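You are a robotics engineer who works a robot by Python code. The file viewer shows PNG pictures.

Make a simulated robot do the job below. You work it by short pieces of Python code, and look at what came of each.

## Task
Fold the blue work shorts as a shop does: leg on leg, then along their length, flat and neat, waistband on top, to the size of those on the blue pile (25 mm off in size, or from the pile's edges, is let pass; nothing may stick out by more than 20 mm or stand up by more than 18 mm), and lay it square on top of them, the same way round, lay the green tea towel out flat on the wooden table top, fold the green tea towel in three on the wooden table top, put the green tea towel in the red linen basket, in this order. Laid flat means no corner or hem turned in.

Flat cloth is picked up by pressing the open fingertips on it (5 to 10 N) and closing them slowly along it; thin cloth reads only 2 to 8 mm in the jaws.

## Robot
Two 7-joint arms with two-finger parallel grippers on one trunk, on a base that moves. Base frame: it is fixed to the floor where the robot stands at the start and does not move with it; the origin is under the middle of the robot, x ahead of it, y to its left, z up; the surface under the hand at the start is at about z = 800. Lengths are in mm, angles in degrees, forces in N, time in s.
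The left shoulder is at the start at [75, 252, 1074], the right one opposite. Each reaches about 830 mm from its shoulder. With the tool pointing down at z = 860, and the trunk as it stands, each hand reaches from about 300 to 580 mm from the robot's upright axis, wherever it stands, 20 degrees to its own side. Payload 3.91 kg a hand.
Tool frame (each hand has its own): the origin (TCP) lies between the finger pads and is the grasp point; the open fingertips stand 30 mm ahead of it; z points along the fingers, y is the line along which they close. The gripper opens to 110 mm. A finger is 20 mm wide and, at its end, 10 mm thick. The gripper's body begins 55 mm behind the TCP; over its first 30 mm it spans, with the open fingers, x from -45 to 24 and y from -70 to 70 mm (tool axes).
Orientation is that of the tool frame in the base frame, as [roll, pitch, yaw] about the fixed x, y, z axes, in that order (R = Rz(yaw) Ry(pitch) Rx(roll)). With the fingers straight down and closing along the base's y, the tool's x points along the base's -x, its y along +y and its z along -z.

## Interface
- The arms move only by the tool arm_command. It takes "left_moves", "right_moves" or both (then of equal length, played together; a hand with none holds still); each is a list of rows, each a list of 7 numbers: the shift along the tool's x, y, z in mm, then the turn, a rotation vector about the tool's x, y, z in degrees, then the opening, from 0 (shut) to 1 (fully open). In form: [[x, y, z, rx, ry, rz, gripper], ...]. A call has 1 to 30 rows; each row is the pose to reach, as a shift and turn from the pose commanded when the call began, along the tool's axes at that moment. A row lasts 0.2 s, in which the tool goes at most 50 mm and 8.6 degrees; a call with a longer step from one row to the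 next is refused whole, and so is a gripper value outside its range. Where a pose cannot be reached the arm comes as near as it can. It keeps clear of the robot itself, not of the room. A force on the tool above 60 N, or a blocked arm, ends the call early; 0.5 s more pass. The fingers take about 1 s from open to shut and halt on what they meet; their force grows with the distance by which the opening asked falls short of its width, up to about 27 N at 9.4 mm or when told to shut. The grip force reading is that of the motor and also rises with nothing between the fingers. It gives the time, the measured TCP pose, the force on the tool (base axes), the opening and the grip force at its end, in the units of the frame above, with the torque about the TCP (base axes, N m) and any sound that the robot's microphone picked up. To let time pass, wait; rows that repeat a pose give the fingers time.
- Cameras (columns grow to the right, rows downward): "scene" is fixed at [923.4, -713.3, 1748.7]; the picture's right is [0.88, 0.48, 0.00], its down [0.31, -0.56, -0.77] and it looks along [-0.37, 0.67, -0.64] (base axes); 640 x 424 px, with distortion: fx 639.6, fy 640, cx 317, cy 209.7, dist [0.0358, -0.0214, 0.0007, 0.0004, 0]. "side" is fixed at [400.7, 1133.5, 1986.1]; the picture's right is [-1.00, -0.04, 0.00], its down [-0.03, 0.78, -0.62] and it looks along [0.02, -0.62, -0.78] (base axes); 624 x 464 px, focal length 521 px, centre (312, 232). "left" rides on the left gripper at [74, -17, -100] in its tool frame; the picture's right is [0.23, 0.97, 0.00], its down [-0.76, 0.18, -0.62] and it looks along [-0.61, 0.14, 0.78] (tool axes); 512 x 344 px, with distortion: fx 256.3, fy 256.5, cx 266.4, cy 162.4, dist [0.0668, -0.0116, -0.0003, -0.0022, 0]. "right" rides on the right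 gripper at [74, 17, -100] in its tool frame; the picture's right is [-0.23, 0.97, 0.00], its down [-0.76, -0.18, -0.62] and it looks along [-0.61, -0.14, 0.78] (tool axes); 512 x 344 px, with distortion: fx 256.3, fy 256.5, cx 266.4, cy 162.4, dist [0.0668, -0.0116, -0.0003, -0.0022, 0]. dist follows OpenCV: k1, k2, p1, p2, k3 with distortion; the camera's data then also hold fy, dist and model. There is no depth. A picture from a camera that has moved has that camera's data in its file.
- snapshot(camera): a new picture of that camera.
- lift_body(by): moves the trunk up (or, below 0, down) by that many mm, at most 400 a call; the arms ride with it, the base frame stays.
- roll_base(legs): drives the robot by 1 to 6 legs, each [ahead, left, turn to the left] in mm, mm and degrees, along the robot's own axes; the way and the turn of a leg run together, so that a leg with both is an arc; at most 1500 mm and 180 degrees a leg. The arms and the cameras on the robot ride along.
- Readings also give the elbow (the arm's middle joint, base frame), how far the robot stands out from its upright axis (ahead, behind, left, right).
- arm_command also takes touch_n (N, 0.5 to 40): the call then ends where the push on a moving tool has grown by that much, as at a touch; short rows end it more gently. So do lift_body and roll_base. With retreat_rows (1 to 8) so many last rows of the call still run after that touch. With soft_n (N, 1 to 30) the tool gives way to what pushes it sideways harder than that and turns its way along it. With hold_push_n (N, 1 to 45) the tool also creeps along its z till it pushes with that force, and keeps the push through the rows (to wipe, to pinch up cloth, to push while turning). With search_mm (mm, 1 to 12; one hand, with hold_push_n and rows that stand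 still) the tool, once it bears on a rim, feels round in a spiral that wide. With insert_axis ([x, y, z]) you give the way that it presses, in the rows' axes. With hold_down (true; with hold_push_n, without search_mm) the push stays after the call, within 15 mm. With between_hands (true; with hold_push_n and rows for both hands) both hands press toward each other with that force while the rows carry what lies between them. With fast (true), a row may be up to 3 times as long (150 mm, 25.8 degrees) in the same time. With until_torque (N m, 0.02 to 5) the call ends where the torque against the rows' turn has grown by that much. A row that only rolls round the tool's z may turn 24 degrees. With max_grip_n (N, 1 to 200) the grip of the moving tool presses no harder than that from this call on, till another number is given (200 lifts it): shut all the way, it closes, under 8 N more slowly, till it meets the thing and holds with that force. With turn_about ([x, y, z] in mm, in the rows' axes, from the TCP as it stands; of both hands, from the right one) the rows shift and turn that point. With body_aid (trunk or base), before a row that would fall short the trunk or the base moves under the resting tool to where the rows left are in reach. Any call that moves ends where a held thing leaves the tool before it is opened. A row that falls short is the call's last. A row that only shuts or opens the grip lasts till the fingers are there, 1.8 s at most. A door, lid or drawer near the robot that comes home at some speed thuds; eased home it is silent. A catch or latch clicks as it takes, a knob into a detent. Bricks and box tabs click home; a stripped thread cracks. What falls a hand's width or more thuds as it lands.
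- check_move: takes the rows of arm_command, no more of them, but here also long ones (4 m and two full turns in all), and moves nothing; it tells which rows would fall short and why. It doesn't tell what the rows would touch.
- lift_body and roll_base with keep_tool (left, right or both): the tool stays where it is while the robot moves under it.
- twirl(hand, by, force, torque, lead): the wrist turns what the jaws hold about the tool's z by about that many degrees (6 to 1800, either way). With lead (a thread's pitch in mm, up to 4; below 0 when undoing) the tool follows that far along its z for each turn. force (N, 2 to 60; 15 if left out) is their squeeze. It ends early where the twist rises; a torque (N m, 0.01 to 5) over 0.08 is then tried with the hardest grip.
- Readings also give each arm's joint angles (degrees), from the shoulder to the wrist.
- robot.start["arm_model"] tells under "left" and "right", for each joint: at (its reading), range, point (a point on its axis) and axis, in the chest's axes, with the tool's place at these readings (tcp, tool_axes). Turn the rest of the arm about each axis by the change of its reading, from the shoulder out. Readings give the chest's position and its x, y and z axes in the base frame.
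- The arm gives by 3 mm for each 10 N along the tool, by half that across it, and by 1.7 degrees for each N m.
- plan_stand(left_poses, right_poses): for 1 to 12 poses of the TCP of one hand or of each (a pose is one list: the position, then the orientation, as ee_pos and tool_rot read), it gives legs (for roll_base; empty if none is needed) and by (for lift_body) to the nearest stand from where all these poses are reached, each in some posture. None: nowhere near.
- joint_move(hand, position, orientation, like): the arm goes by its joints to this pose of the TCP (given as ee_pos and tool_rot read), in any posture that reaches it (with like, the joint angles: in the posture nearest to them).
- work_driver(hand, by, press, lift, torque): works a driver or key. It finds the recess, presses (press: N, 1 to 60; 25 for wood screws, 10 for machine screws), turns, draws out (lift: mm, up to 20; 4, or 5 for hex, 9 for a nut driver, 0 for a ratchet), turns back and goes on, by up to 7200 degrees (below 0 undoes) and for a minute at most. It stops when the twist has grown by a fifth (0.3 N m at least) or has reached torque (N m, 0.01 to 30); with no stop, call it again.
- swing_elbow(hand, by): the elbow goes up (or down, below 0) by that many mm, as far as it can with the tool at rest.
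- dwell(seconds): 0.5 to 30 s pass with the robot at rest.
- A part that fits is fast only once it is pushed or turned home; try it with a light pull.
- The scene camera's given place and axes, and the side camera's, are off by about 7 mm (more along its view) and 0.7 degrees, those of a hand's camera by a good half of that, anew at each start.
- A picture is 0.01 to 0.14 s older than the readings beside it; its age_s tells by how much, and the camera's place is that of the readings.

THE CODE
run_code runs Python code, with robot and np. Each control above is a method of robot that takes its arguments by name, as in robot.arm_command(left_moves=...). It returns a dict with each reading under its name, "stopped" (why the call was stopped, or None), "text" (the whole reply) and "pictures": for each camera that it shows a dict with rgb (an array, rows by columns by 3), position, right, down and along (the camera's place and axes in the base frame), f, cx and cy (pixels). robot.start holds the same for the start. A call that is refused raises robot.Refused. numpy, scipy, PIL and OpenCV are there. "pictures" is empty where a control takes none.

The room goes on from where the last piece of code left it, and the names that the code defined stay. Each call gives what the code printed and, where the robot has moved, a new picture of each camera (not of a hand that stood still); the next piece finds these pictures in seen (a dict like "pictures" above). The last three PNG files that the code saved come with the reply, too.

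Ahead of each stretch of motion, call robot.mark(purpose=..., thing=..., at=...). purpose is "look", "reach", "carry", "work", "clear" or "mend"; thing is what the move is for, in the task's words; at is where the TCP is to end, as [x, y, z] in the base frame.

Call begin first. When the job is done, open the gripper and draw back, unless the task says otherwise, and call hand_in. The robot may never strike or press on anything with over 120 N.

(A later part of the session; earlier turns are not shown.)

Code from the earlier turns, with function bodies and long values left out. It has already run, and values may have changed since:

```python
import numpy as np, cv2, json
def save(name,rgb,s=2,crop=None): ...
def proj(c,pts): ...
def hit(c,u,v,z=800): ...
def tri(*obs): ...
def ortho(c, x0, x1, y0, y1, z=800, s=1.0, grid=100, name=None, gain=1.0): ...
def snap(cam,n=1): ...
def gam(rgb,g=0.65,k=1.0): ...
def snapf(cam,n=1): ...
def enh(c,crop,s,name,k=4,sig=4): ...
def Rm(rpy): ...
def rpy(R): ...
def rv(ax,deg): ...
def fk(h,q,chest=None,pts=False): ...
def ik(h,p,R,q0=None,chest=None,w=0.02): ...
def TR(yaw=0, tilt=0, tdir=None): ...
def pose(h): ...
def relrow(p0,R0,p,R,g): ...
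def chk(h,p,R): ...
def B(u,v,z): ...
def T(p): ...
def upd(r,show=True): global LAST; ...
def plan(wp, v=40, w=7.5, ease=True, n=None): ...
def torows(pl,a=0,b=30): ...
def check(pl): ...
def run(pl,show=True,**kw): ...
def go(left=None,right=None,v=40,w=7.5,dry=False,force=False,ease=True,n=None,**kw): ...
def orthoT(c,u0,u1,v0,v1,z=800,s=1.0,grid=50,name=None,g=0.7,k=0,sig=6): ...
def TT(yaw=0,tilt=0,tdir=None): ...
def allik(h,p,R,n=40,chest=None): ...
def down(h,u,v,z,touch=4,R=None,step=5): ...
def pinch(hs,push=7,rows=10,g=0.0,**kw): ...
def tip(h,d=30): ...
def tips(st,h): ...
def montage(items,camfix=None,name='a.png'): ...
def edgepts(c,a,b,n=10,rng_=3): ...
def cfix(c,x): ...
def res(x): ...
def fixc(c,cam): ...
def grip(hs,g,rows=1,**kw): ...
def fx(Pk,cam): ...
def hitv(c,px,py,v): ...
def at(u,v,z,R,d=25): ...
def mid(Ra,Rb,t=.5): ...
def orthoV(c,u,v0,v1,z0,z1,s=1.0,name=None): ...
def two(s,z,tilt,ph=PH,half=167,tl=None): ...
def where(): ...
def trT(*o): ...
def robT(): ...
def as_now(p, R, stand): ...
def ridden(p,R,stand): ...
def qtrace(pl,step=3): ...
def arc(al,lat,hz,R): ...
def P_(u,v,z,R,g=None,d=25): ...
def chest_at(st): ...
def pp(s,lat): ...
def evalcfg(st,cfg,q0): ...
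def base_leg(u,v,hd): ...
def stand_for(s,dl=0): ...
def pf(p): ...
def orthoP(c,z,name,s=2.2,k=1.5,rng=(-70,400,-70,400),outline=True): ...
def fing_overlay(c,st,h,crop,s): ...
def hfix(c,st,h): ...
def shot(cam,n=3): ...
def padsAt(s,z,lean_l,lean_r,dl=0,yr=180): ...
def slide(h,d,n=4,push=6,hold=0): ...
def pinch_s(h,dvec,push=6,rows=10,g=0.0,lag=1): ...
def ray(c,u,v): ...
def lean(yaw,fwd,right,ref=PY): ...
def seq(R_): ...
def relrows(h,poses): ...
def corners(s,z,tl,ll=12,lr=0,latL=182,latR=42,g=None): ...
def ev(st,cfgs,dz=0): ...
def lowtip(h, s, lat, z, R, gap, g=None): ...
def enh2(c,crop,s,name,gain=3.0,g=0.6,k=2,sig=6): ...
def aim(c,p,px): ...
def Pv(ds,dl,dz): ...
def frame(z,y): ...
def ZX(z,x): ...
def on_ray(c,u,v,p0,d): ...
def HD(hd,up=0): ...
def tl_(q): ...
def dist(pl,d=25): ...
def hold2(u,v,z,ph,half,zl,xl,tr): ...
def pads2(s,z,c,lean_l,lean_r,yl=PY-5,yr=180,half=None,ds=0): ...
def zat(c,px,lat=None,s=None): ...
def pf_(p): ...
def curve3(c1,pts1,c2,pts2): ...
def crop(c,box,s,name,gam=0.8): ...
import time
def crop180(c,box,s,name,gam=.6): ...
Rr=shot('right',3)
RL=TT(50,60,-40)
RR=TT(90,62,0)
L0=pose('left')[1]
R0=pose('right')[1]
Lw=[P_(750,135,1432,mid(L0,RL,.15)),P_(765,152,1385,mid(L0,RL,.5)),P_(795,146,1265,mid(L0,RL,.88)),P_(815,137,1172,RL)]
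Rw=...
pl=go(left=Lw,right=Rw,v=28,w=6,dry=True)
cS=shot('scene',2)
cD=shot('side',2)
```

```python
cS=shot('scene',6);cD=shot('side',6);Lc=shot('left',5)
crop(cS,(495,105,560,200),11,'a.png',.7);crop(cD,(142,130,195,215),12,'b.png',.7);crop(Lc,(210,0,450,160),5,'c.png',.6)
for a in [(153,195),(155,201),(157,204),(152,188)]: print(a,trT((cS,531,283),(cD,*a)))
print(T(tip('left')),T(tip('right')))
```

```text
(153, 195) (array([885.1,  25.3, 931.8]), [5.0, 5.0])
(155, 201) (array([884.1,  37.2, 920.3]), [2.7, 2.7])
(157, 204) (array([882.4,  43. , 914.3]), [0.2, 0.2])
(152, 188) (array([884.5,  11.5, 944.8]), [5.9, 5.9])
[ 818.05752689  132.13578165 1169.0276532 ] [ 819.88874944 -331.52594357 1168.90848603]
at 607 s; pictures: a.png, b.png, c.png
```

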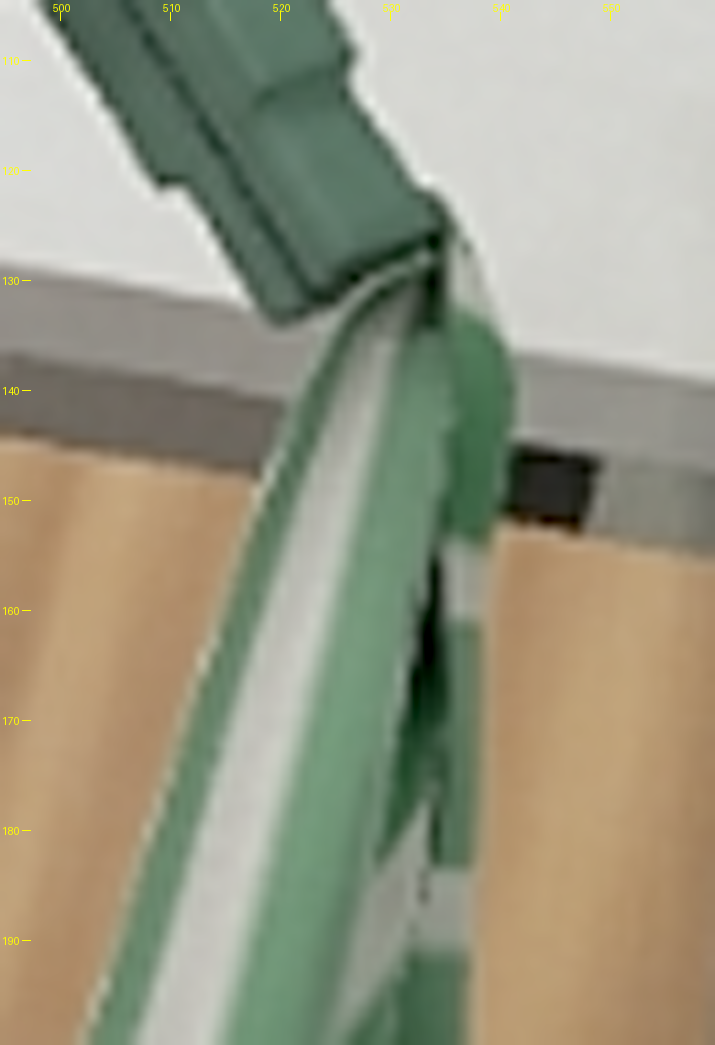

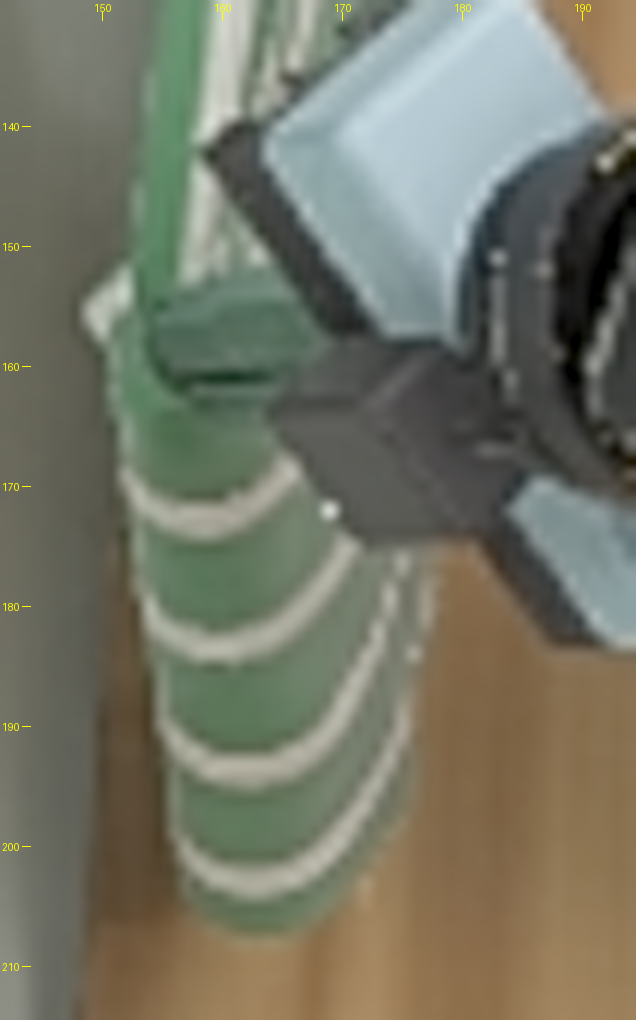

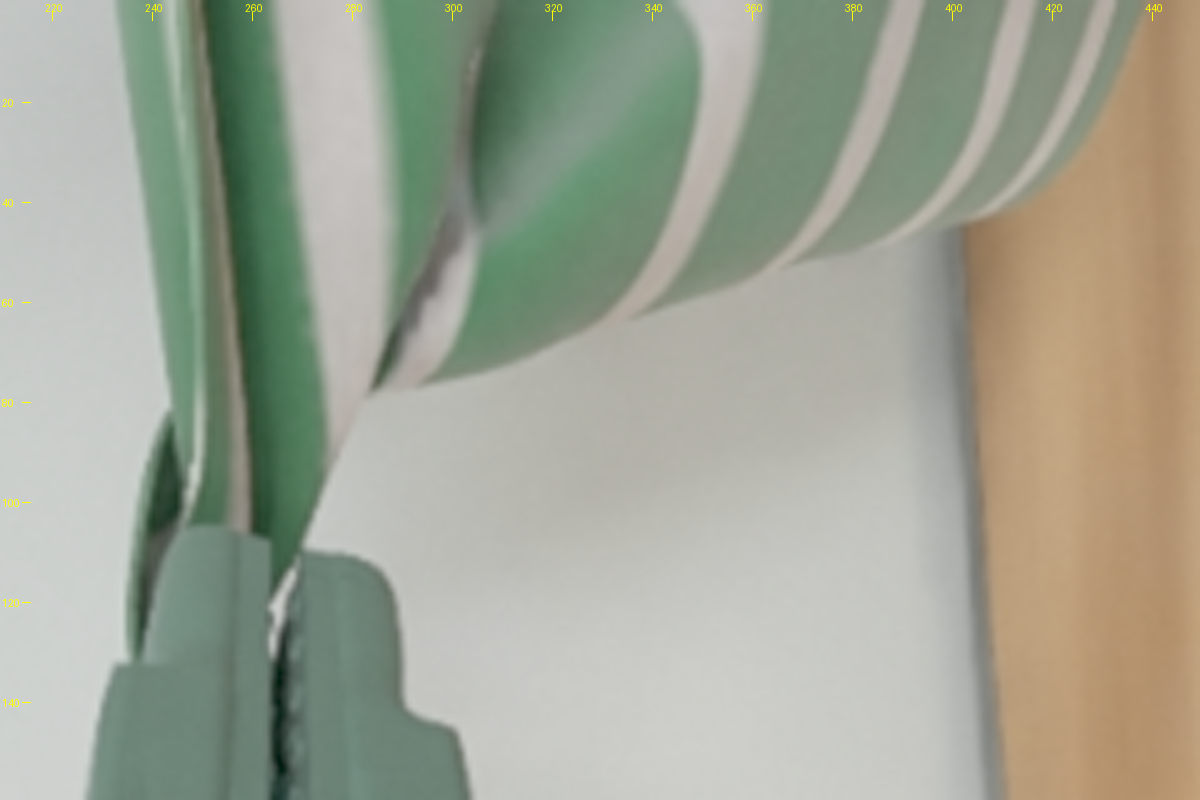

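```python
def LP(u,z,RLx,RRx,vl=137,vr=-331): return P_(u,vl,z,RLx),P_(u,vr,z,RRx)
for (u,tl,dl,yl) in [(790,25,-20,90),(770,20,-45,90),(760,10,-45,90),(790,30,-45,95),(750,0,0,90)]:
    w=[LP(u,1135,TT(yl,tl,dl),TT(90,30,10))]
    print(u,tl,dl,yl);pl=go(left=[x[0] for x in w],right=[x[1] for x in w],dry=True);qtrace(pl,100)
```

```text
790 25 -20 90
rows 9 CHECK: every row is in reach
l 0 [ 107.    4.   15.   80.   31. -110.   63.] 0.0 0.0 elb [ 524.  173. 1021.]
l 8 [ 124.   25.  -40.   66.   61. -112.  120.] 0.0 0.0 elb [ 505.  265. 1115.]
r 0 [137.  41. -78.  95.  56. -74. -35.] 0.0 0.0 elb [ 450. -558. 1157.]
r 8 [139.  33. -75.  74.  82. -92. -50.] 0.0 0.0 elb [ 471. -518. 1175.]
770 20 -45 90
rows 10 CHECK: every row is in reach
l 0 [ 107.    4.   15.   80.   32. -110.   63.] 0.0 0.0 elb [ 524.  174. 1022.]
l 9 [ 130.   27.  -50.   60.   78. -112.  122.] 0.0 0.0 elb [ 496.  277. 1141.]
r 0 [137.  42. -78.  95.  55. -74. -35.] 0.0 0.0 elb [ 450. -558. 1157.]
r 9 [140.  36. -75.  80.  83. -93. -47.] 0.0 0.0 elb [ 463. -531. 1174.]
760 10 -45 90
rows 10 CHECK: every row is in reach
l 0 [ 107.    4.   14.   80.   31. -110.   63.] 0.0 0.0 elb [ 524.  174. 1023.]
l 9 [ 140.   26.  -71.   52.   90. -112.  120.] 0.0 0.0 elb [ 489.  262. 1187.]
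r 0 [137.  42. -78.  95.  55. -74. -35.] 0.0 0.0 elb [ 449. -558. 1157.]
r 9 [140.  37. -75.  82.  84. -93. -45.] 0.0 0.0 elb [ 459. -538. 1173.]
790 30 -45 95
rows 9 CHECK: every row is in reach
l 0 [ 107.    4.   15.   80.   32. -110.   63.] 0.0 0.0 elb [ 524.  173. 1022.]
l 8 [ 120.   24.  -29.   63.   64. -112.  123.] 0.0 0.0 elb [ 507.  264. 1098.]
r 0 [137.  41. -78.  95.  56. -74. -35.] 0.0 0.0 elb [ 450. -558. 1157.]
r 8 [139.  33. -75.  74.  82. -92. -50.] 0.0 0.0 elb [ 471. -518. 1175.]
750 0 0 90
rows 11 CHECK: every row is in reach
l 0 [ 107.    4.   14.   80.   31. -110.   63.] 0.0 0.0 elb [ 524.  174. 1023.]
l 10 [ 150.   20.  -96.   43.  106. -112.  115.] 0.0 0.0 elb [ 482.  229. 1227.]
r 0 [137.  42. -78.  96.  55. -74. -35.] 0.0 0.0 elb [ 449. -559. 1157.]
r 10 [140.  38. -75.  85.  84. -94. -44.] 0.0 0.0 elb [ 455. -544. 1173.]
at 607 s; pictures: scene, side
```

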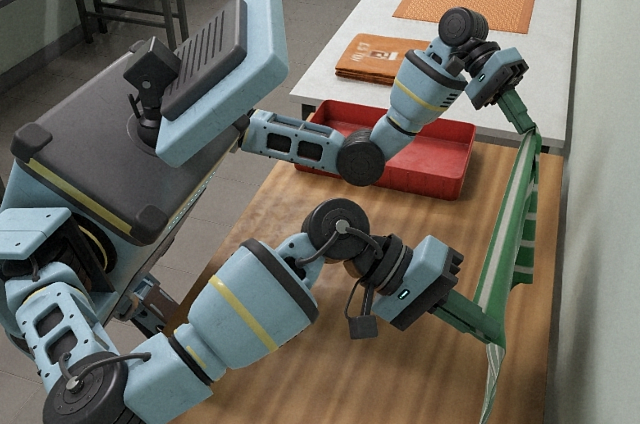

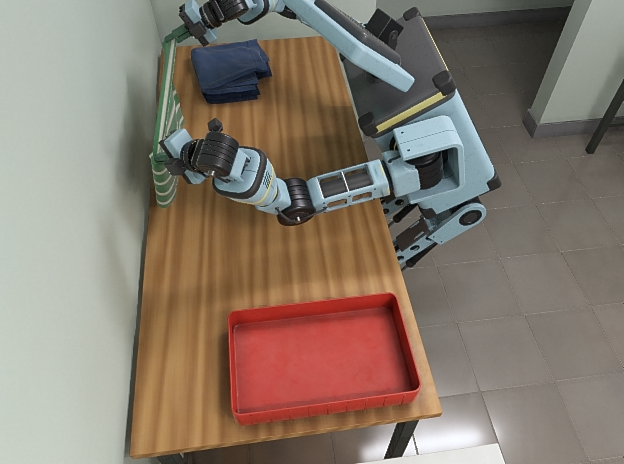

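```python
w=[LP(772,1138,TT(92,17,-50),TT(90,28,10),vl=130,vr=-331)]
robot.mark(purpose='work',thing='green tea towel',at=w[-1][1][0].tolist())
go(left=[x[0] for x in w],right=[x[1] for x in w],w=6.5);where()
time.sleep(1.5)
cS=shot('scene',2);cD=shot('side',2)
crop(cS,(380,100,640,424),3,'a.png',.7);crop(cD,(130,40,330,280),4,'b.png',.7)
```

```text
t=609.5 stop=None
  l uvz=[ 768.   134.8 1162.2] rot=[-169.4, -13.3, -79.0] F=[0.7, -3.7, -0.7] gap=1.9 gf=27.0 q=[131, 23, -48, 53, 74, -116, 122]
  r uvz=[ 760.1 -333.6 1160.3] rot=[-152.2, 4.5, -79.3] F=[-0.1, 4.0, -0.4] gap=1.9 gf=26.7 q=[140, 34, -76, 77, 84, -95, -48]
   left joints allow a turn about the tool's z of: [290.0, -50.0] | right joints allow a turn about the tool's z of: [220.0, -120.0]
robot uv [ 122. -107.] hd -0.3 chest [ 178. -107. 1088.] elbows [ 504.  252. 1150.] [ 465. -524. 1180.] [-341.0, 173.0]
at 612 s; pictures: scene, right, left, side, a.png, b.png
```

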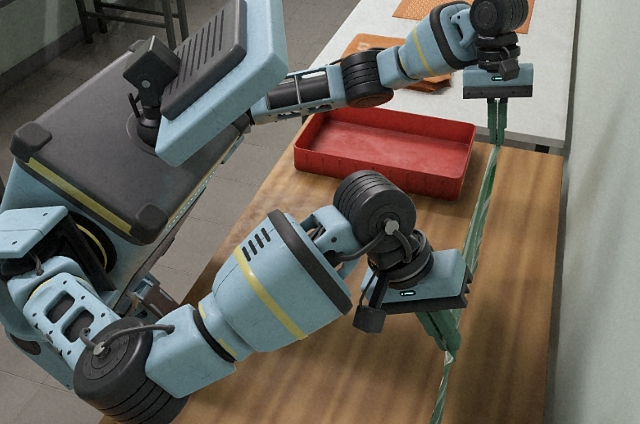

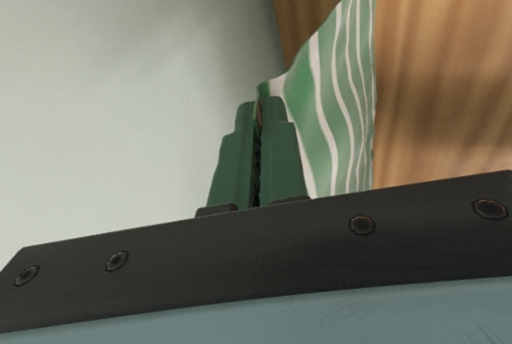

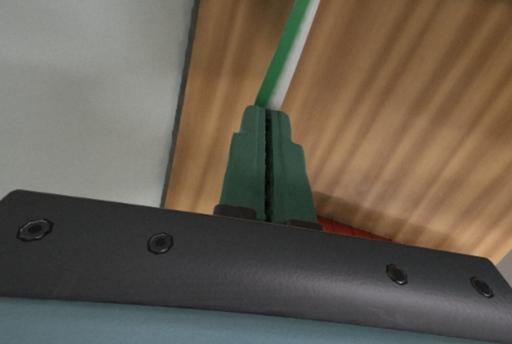

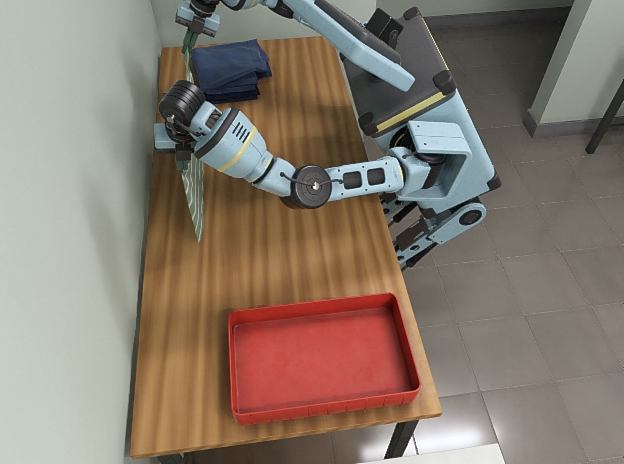

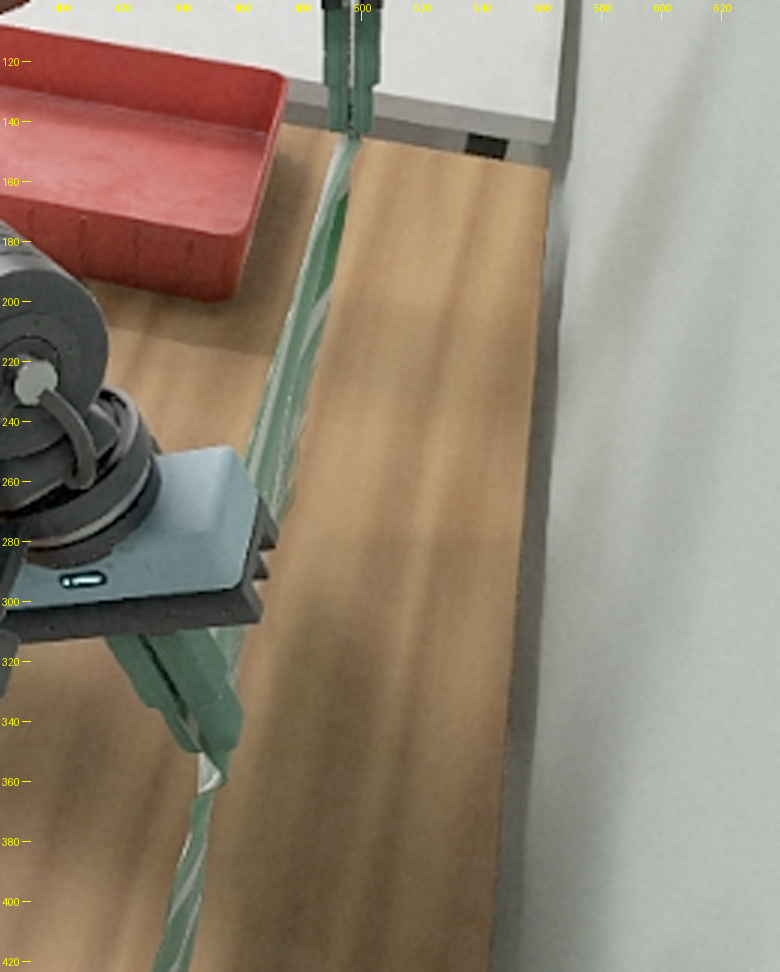

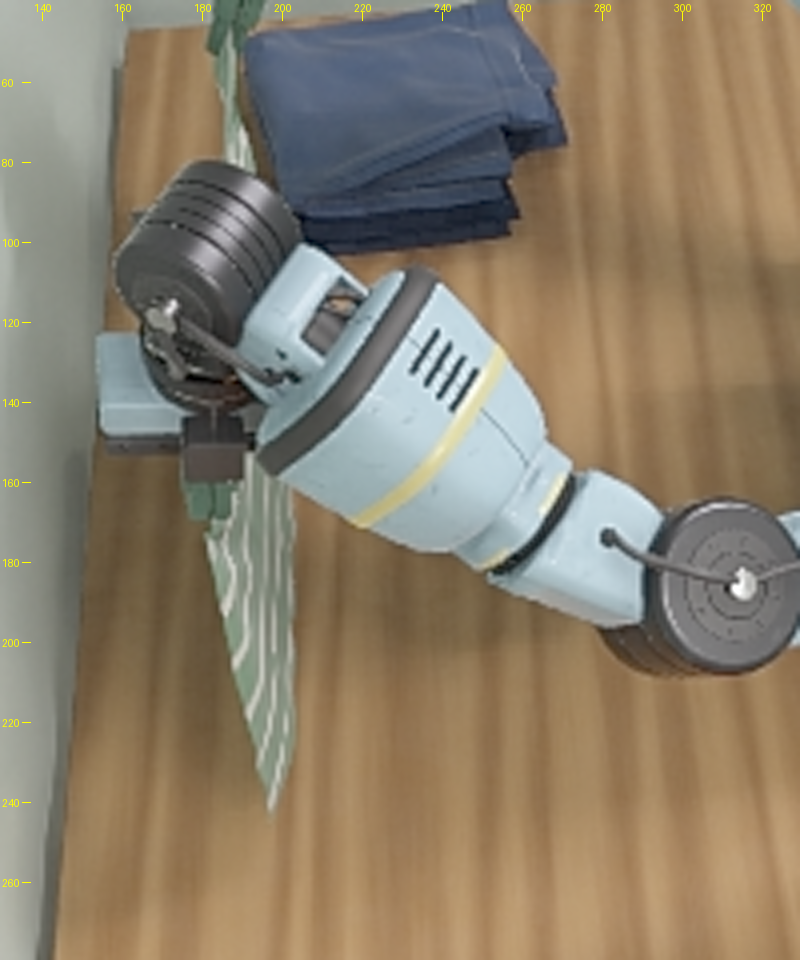

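```python
print('pillar',T(hit(cD,535,137,0)).round(0),T(hit(cD,523,122,0)).round(0),'leg',T(hit(cD,590,153,0)).round(0),'chair',T(hit(cS,173,56,0)).round(0),T(hit(cS,88,42,0)).round(0))
o,d=ray(cD,197,243);o=T(o);d=T(d);print('B',o+d*(778-o[0])/d[0])
def LP(u,z,RLx,RRx,vl=130,vr=-331): return P_(u,vl,z,RLx),P_(u,vr,z,RRx)
w=[LP(680,1043,TT(92,25,-30),TT(90,32,8)),LP(572,935,TT(90,36,-18),TT(90,38,5))]
pl=go(left=[x[0] for x in w],right=[x[1] for x in w],dry=True);qtrace(pl,100);print(dist(pl,28))
for su,tl in [(-60,35),(-100,40),(-130,45)]:
    st=(su,-107,-0.3);e=LP(335,820,TT(90,tl,-15),TT(90,tl,5))
    e=[(*as_now(x[0],x[1],st),None) for x in e]
    pl=go(left=[x[0] for x in w]+[e[0]],right=[x[1] for x in w]+[e[1]],dry=True);qtrace(pl,100)
```

```text
pillar [ -972. -1055.     0.] [ -956. -1191.     0.] leg [-1221.  -887.     0.] chair [-1249.  2316.     0.] [-1854.  2312.     0.]
B [778.         174.67125135 891.1825647 ]
rows 9 CHECK: right hand would fall short: row 9 (row 9: joint 4 at its end (1 is at the shoulder); short by 8.0 mm and 0.0 degrees; the last pose is in reach with the trunk moved by 50.0 mm; with body_aid the robot looks for a place from which the rows are in reach)
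l 0 [ 131.   27.  -54.   60.   81. -112.  126.] 0.0 0.0 elb [ 495.  276. 1146.]
l 8 [ 96.  67. -54. 141.  67. -83. 159.] 6.9 1.7 elb [ 341.  442. 1030.]
r 0 [139.  36. -75.  81.  84. -94. -46.] 0.0 0.0 elb [ 462. -534. 1174.]
r 8 [117.  61. -77. 141.  62. -88. -11.] 13.5 3.2 elb [ 381. -636. 1070.]
[460, 460, 460, 460, 460, 460, 460, 460, 460]
rows 12 CHECK: left hand would fall short: row 9, 10, 11, 12 (row 9: joint 4 at its end (1 is at the shoulder); short by 36.0 mm and 1.0 degrees; the last pose is in reach with the trunk moved by 100.0 mm; with body_aid the robot looks for a place from which the rows are in reach)
right hand would fall short: row 8, 9, 10, 11, 12 (row 8: joint 4 at its end (1 is at the shoulder); short by 9.0 mm and 0.0 degrees; the last pose is in reach with the trunk moved by 100.0 mm; with body_aid the robot looks for a place from which the rows are in reach)
l 0 [ 131.   27.  -54.   60.   81. -112.  126.] 0.0 0.0 elb [ 495.  276. 1146.]
l 11 [ 117.   71. -105.  141.   50.  -62.  169.] 36.0 7.3 elb [ 331.  450. 1060.]
r 0 [139.  36. -75.  81.  84. -94. -46.] 0.0 0.0 elb [ 462. -534. 1174.]
r 11 [  61.   49.  -42.  141.   38. -100.  -28.] 38.4 7.4 elb [ 329. -597.  886.]
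rows 12 CHECK: left hand would fall short: row 9, 10, 11, 12 (row 9: joint 4 at its end (1 is at the shoulder); short by 21.0 mm and 1.0 degrees; the last pose is in reach with the trunk moved by 50.0 mm; with body_aid the robot looks for a place from which the rows are in reach)
right hand would fall short: row 8, 9, 10, 11, 12 (row 8: joint 4 at its end (1 is at the shoulder); short by 4.0 mm and 0.0 degrees; the last pose is in reach with the trunk moved by 50.0 mm; with body_aid the robot looks for a place from which the rows are in reach)
l 0 [ 131.   27.  -54.   60.   81. -112.  126.] 0.0 0.0 elb [ 495.  276. 1147.]
l 11 [ 95.  71. -84. 141.  37. -64. 169.] 18.3 3.0 elb [ 320.  450. 1021.]
r 0 [139.  36. -75.  81.  84. -94. -46.] 0.0 0.0 elb [ 462. -534. 1174.]
r 11 [ 82.  60. -69. 141.  32. -84. -13.] 21.2 3.1 elb [ 348. -633.  965.]
rows 12 CHECK: left hand would fall short: row 9, 10 (row 9: joint 4 at its end (1 is at the shoulder); short by 19.0 mm and 2.0 degrees; another posture of the arm reaches the last pose; with body_aid the robot looks for a place from which the rows are in reach)
right hand would fall short: row 8, 9, 10, 11, 12 (row 8: joint 4 at its end (1 is at the shoulder); short by 6.0 mm and 0.0 degrees; another posture of the arm reaches the last pose; with body_aid the robot looks for a place from which the rows are in reach)
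l 0 [ 131.   27.  -54.   60.   81. -112.  126.] 0.0 0.0 elb [ 495.  276. 1146.]
l 11 [ 80.  70. -70. 141.  27. -64. 169.] 2.9 0.4 elb [309. 447. 992.]
r 0 [139.  36. -75.  81.  84. -94. -46.] 0.0 0.0 elb [ 462. -534. 1174.]
r 11 [ 90.  62. -82. 141.  23. -78.  -7.] 5.9 0.6 elb [ 353. -639.  987.]
at 612 s; pictures: scene, side
```

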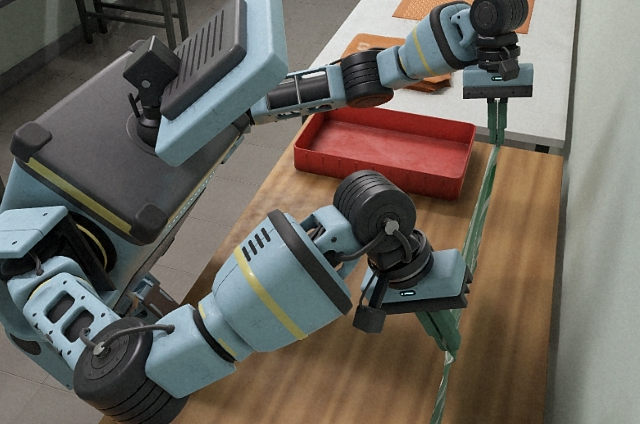

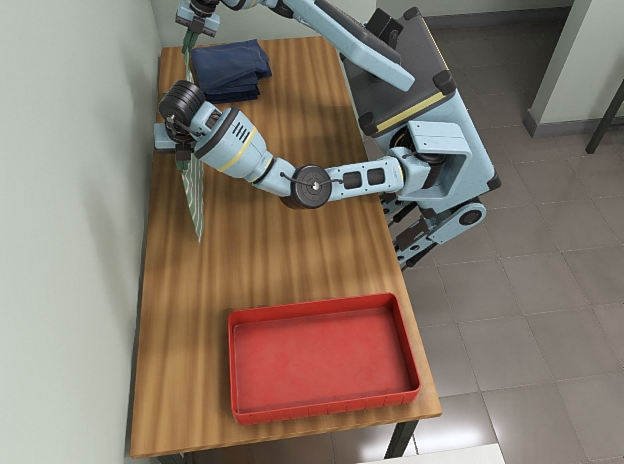

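```python
w=[LP(650,1008,TT(84,18,-40),TT(90,22,15),vl=130.5),LP(492,838,TT(72,16,-40),TT(90,14,30),vl=131)]
pl=go(left=[x[0] for x in w],right=[x[1] for x in w],dry=True,v=28);qtrace(pl,6)
gd=lambda a,b:np.linalg.norm(a[0]+a[1]@np.array([-10,0,28.])-b[0]-b[1]@np.array([-10,0,15.]))
print(gd((*pose('left'),),(*pose('right'),)),[round(gd(a,b),1) for a,b in zip(pl['left'],pl['right'])])
```

```text
rows 17 CHECK: every row is in reach
l 0 [ 132.   27.  -56.   57.   82. -112.  124.] 0.0 0.0 elb [ 496.  270. 1154.]
l 6 [ 112.   47.  -52.  104.   87. -105.  139.] 0.0 0.0 elb [ 440.  372. 1059.]
l 12 [ 95.  63. -54. 134.  82. -92. 142.] 0.0 0.0 elb [ 359.  430. 1017.]
l 16 [ 92.  70. -65. 141.  76. -82. 141.] 9.2 2.4 elb [ 326.  447. 1019.]
r 0 [140.  35. -75.  79.  84. -95. -47.] 0.0 0.0 elb [ 464. -529. 1176.]
r 6 [130.  51. -77. 111.  87. -91. -30.] 0.0 0.0 elb [ 422. -599. 1122.]
r 12 [119.  62. -82. 135.  81. -84. -17.] 0.0 0.0 elb [ 376. -639. 1076.]
r 16 [108.  65. -83. 141.  75. -82. -14.] 8.8 2.3 elb [ 359. -648. 1044.]
461.1220985858401 [np.float64(461.2), np.float64(461.3), np.float64(461.4), np.float64(461.6), np.float64(461.7), np.float64(461.8), np.float64(461.9), np.float64(462.0), np.float64(462.1), np.float64(462.1), np.float64(462.2), np.float64(462.2), np.float64(462.3), np.float64(462.3), np.float64(462.4), np.float64(462.4), np.float64(462.4)]
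at 612 s; pictures: scene, side
```

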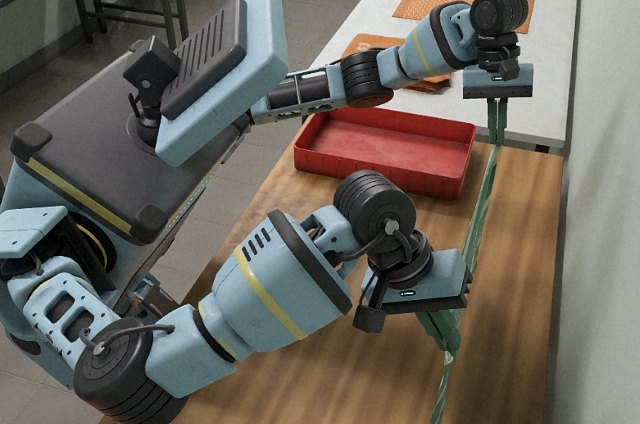

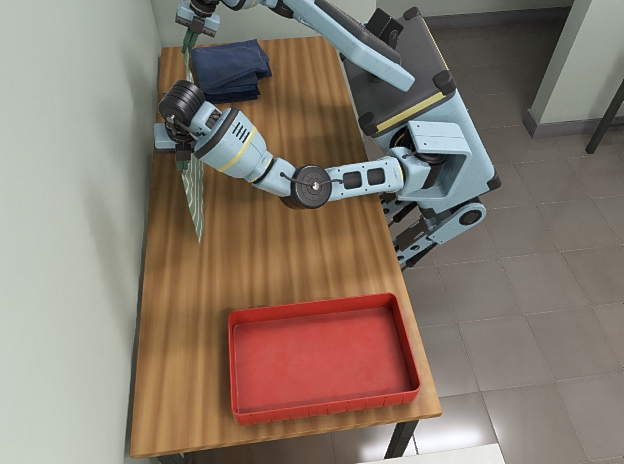

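```python
w=[LP(648,1010,TT(84,16,-42),TT(90,21,15),vl=129.5),LP(495,846,TT(74,11,-50),TT(90,9,30),vl=129)]
pl=go(left=[x[0] for x in w],right=[x[1] for x in w],dry=True,v=28);qtrace(pl,100);print([round(float(gd(a,b)),1) for a,b in zip(pl['left'],pl['right'])])
robot.mark(purpose='work',thing='green tea towel',at=w[-1][1][0].tolist())
go(left=[x[0] for x in w],right=[x[1] for x in w],v=28);where()
cS=shot('scene',2);cD=shot('side',2)
crop(cS,(250,180,560,424),3.5,'a.png',.7);crop(cD,(160,90,360,280),5,'b.png',.7)
```

```text
rows 16 CHECK: every row is in reach
l 0 [ 132.   27.  -56.   57.   82. -112.  124.] 0.0 0.0 elb [ 496.  270. 1154.]
l 15 [ 89.  65. -59. 140.  79. -90. 144.] 0.0 0.0 elb [ 341.  437. 1004.]
r 0 [140.  35. -75.  79.  84. -95. -47.] 0.0 0.0 elb [ 464. -530. 1176.]
r 15 [114.  63. -87. 141.  79. -85. -12.] 0.0 0.0 elb [ 371. -642. 1057.]
[461.1, 461.1, 461.1, 461.1, 461.1, 461.1, 461.0, 460.9, 460.8, 460.7, 460.6, 460.5, 460.4, 460.3, 460.2, 460.2]
t=615.4 stop=None
  l uvz=[490.7 134.6 871.2] rot=[-171.1, -6.3, -96.7] F=[0.5, -2.1, 0.0] gap=1.9 gf=27.0 q=[102, 68, -73, 140, 81, -84, 145]
  r uvz=[ 490.4 -332.8  872.1] rot=[-172.0, 4.5, -80.2] F=[0.1, 2.7, 0.2] gap=1.9 gf=26.6 q=[113, 63, -85, 141, 79, -85, -12]
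   left joints allow a turn about the tool's z of: [310.0, -20.0] | right joints allow a turn about the tool's z of: [180.0, -160.0]
robot uv [ 122. -107.] hd -0.3 chest [ 178. -107. 1088.] elbows [ 340.  443. 1036.] [ 370. -642. 1054.] [-341.0, 173.0]
at 615 s; pictures: scene, right, left, side, a.png, b.png
```

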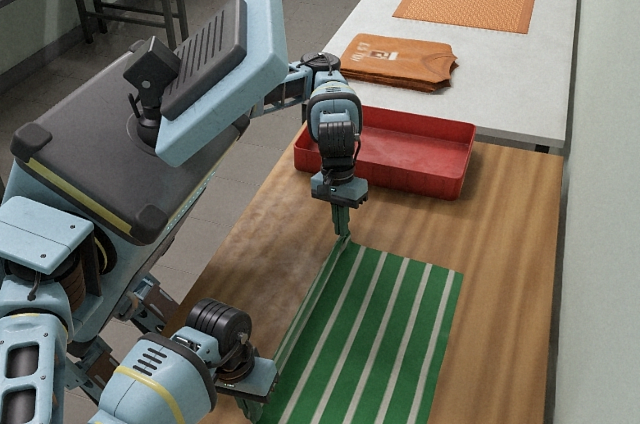

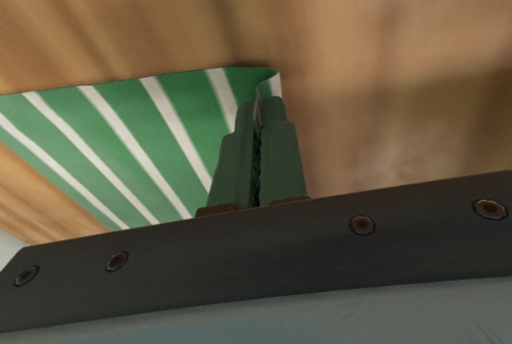

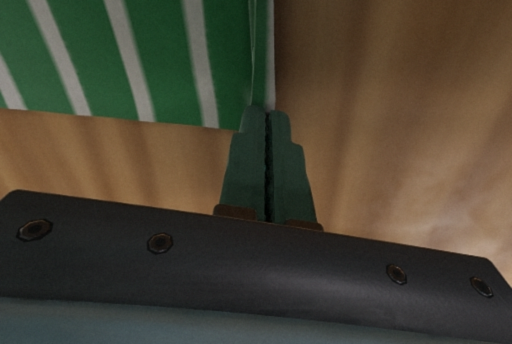

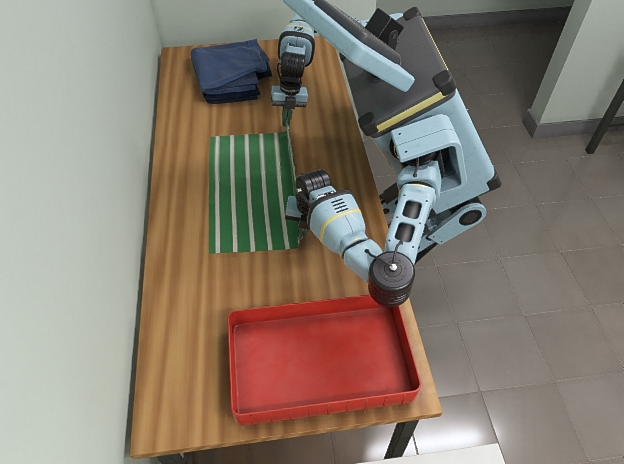

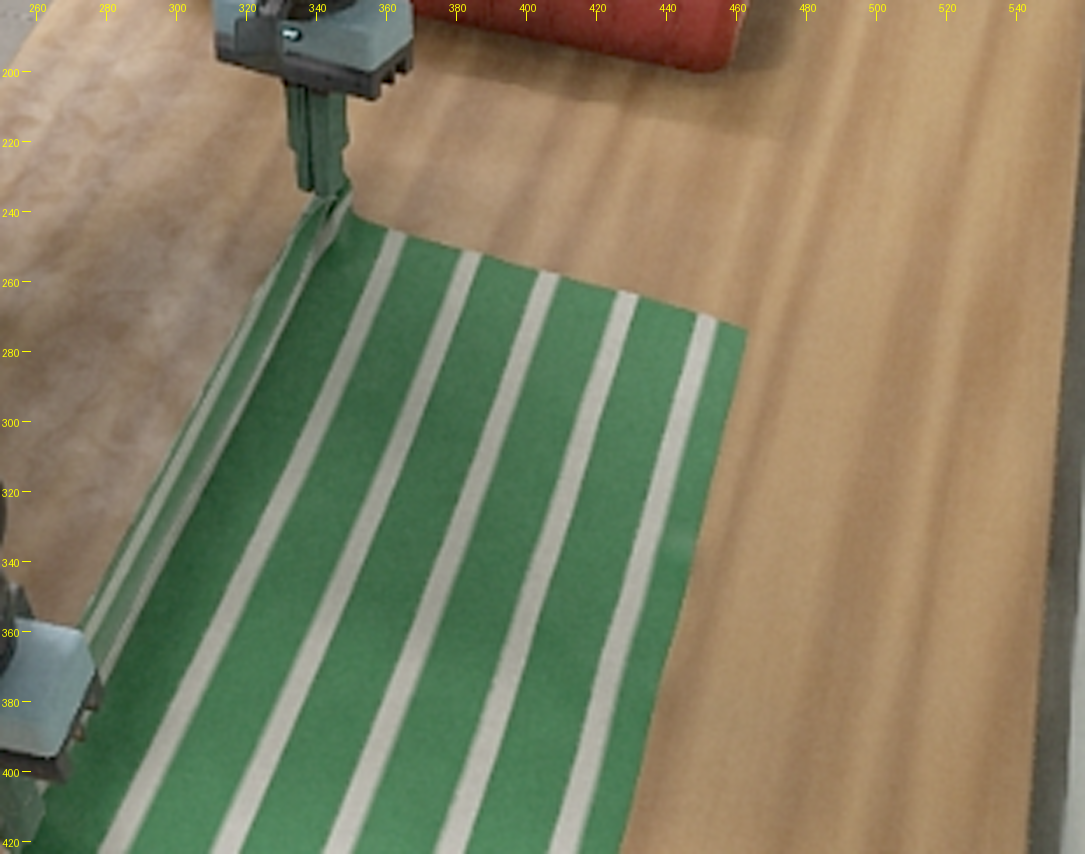

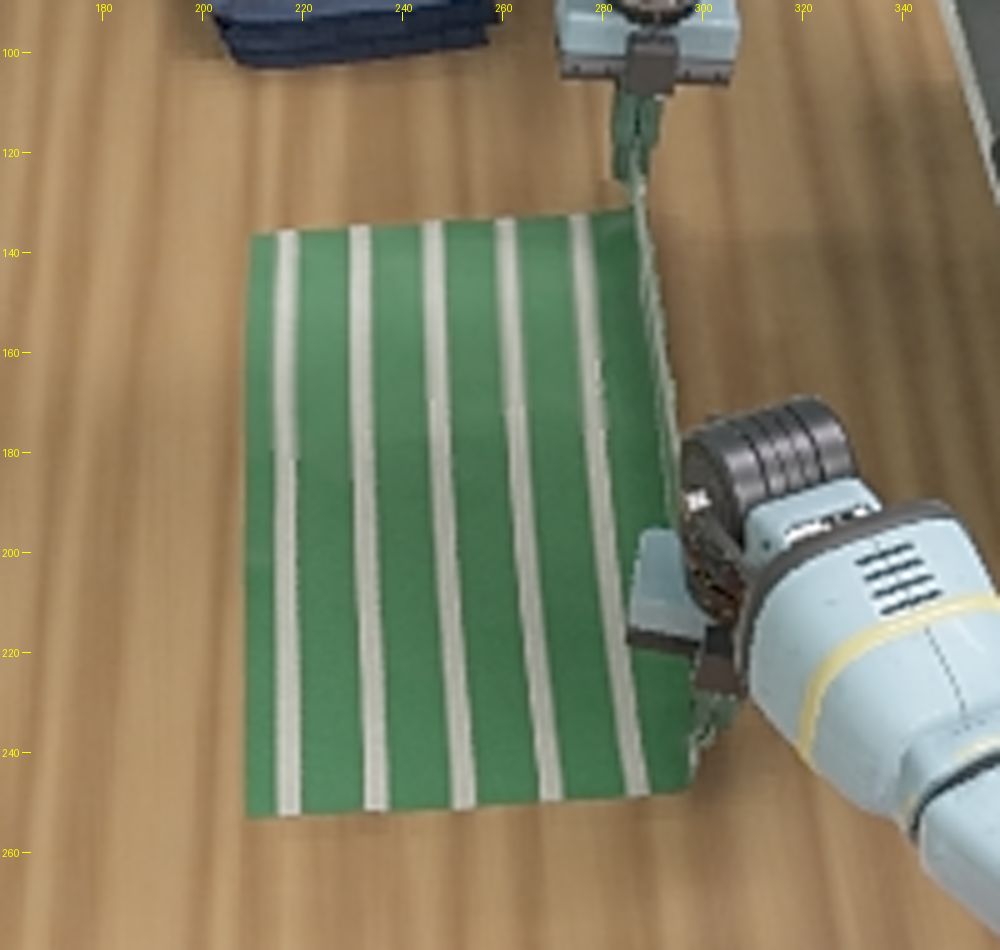

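```python
robot.mark(purpose='work',thing='green tea towel',at=(pose('right')[0]+B(-125,0,0)).tolist())
upd(robot.roll_base(legs=[[-125,0,0]]));where()
cS=shot('scene',2);cD=shot('side',2)
crop(cS,(200,180,510,424),3.5,'a.png',.7);crop(cD,(200,90,400,280),5,'b.png',.7)
```

```text
t=617.0 stop=None
  l uvz=[366.6 136.  871.6] rot=[-171.0, -5.9, -96.6] F=[0.7, -2.5, 0.0] gap=1.9 gf=27.5 q=[102, 68, -74, 140, 81, -85, 145]
  r uvz=[ 365.4 -332.   872.4] rot=[-172.1, 4.5, -80.2] F=[-0.4, 3.3, 0.1] gap=1.9 gf=26.7 q=[113, 63, -85, 141, 79, -85, -12]
robot uv [  -6. -104.] hd 0.1 chest [  53. -106. 1088.] elbows [ 218.  444. 1036.] [ 247. -641. 1054.] [-341.0, 173.0]
at 617 s; pictures: scene, right, left, side, a.png, b.png
```

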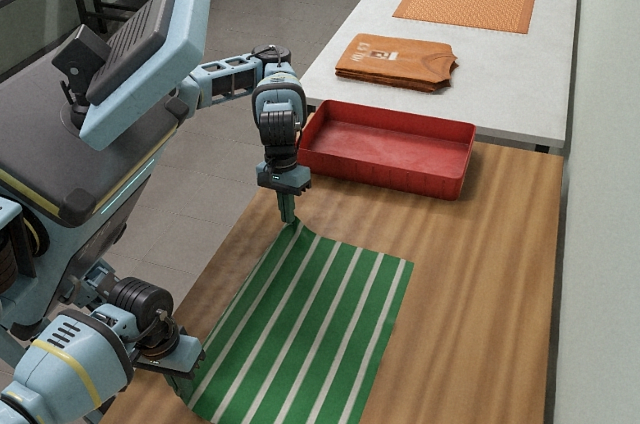

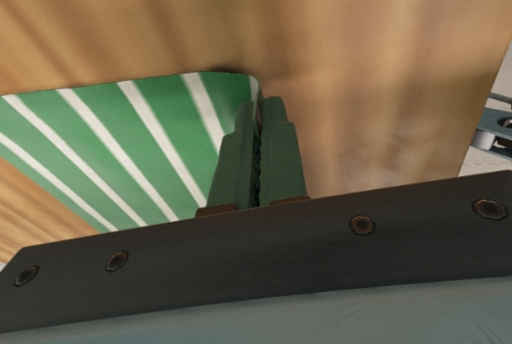

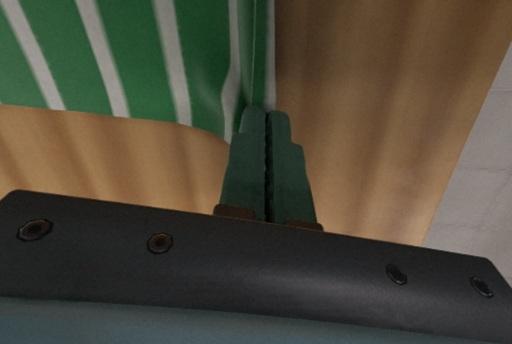

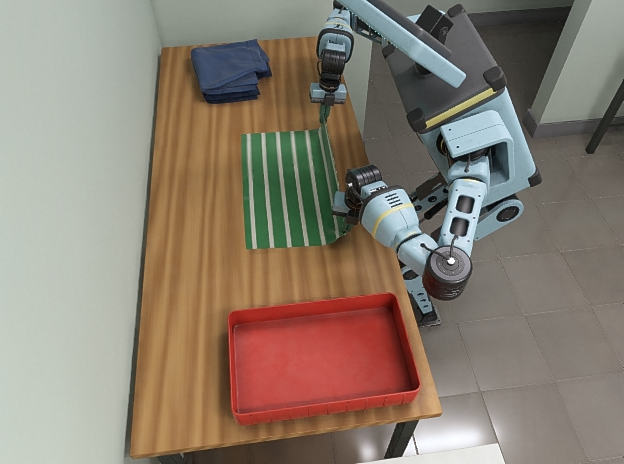

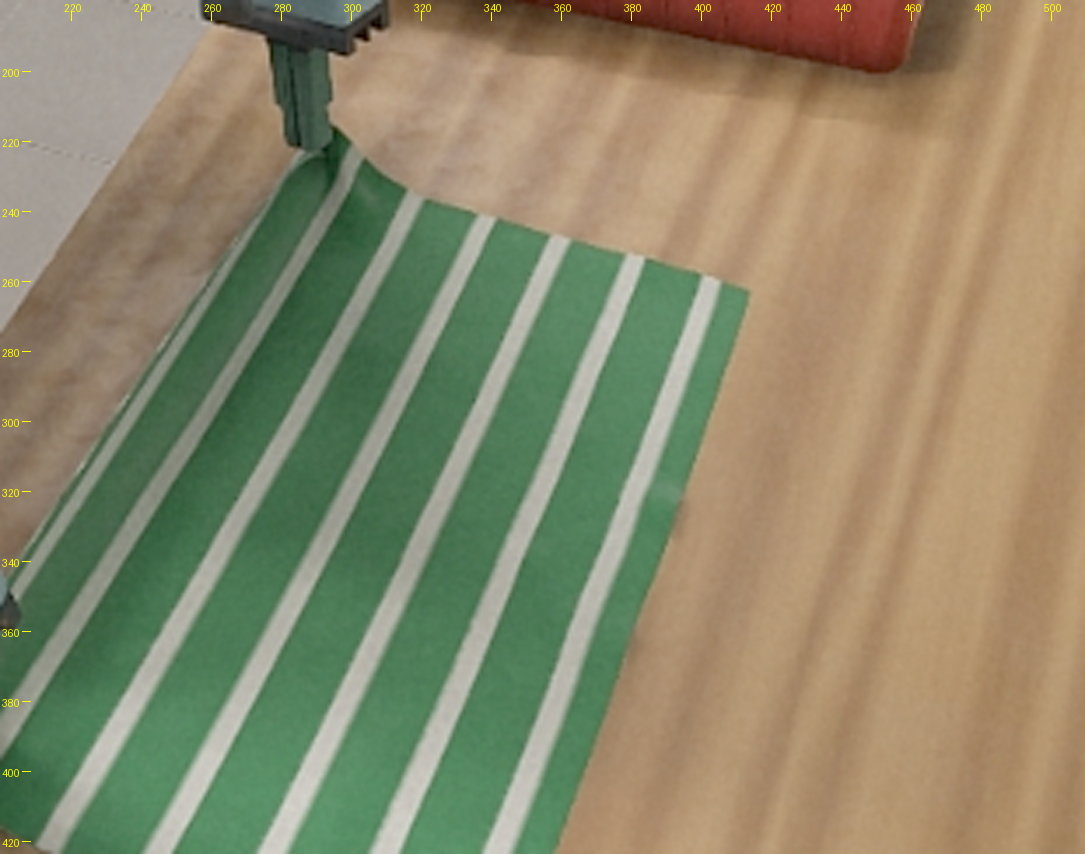

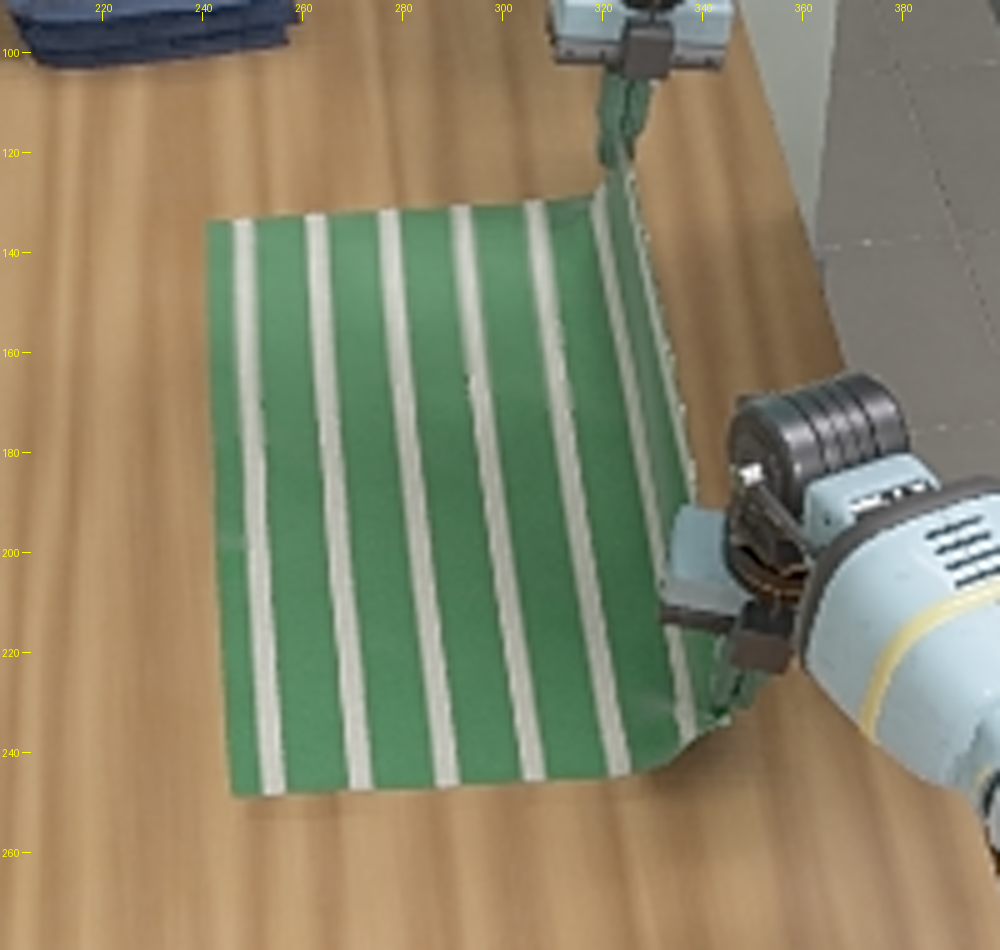

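```python
RL=TT(78,4,-70);RR=TT(90,2,30)
Lw=[P_(357,130,826,mid(pose('left')[1],RL,.6)),P_(343,130,814,RL)]
Rw=[P_(357,-330,826,mid(pose('right')[1],RR,.6)),P_(345,-329.5,814,RR)]
pl=go(left=Lw,right=Rw,dry=True,v=12);qtrace(pl,100);print([round(float(gd(a,b)),1) for a,b in zip(pl['left'],pl['right'])])
robot.mark(purpose='work',thing='green tea towel',at=Rw[-1][0].tolist())
go(left=Lw,right=Rw,v=12)
cS=shot('scene',2);cD=shot('side',2)
crop(cS,(150,180,460,424),3.5,'a.png',.7);crop(cD,(220,90,400,280),5,'b.png',.7)
```

```text
rows 5 CHECK: every row is in reach
l 0 [102.  68. -74. 140.  80. -85. 146.] 0.0 0.0 elb [ 219.  442. 1035.]
l 4 [100.  65. -77. 141.  78. -89. 153.] 0.0 0.0 elb [ 231.  434. 1021.]
r 0 [113.  62. -86. 141.  79. -86. -12.] 0.0 0.0 elb [ 247. -640. 1053.]
r 4 [110.  60. -89. 140.  78. -88.  -9.] 0.0 0.0 elb [ 259. -631. 1040.]
[462.1, 460.9, 459.8, 459.5, 459.4]
t=618.5 stop=None
  l uvz=[342.5 131.2 838.8] rot=[-178.0, -3.5, -92.5] F=[0.7, -1.0, 0.5] gap=1.9 gf=27.3 q=[99, 65, -77, 141, 78, -89, 153]
  r uvz=[ 344.7 -329.8  841.2] rot=[-178.0, 0.9, -80.5] F=[1.6, 2.1, 6.5] gap=2.2 gf=26.6 q=[110, 60, -88, 140, 78, -88, -9]
   left joints allow a turn about the tool's z of: [320.0, -20.0] | right joints allow a turn about the tool's z of: [180.0, -160.0]
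at 619 s; pictures: scene, right, left, side, a.png, b.png
```

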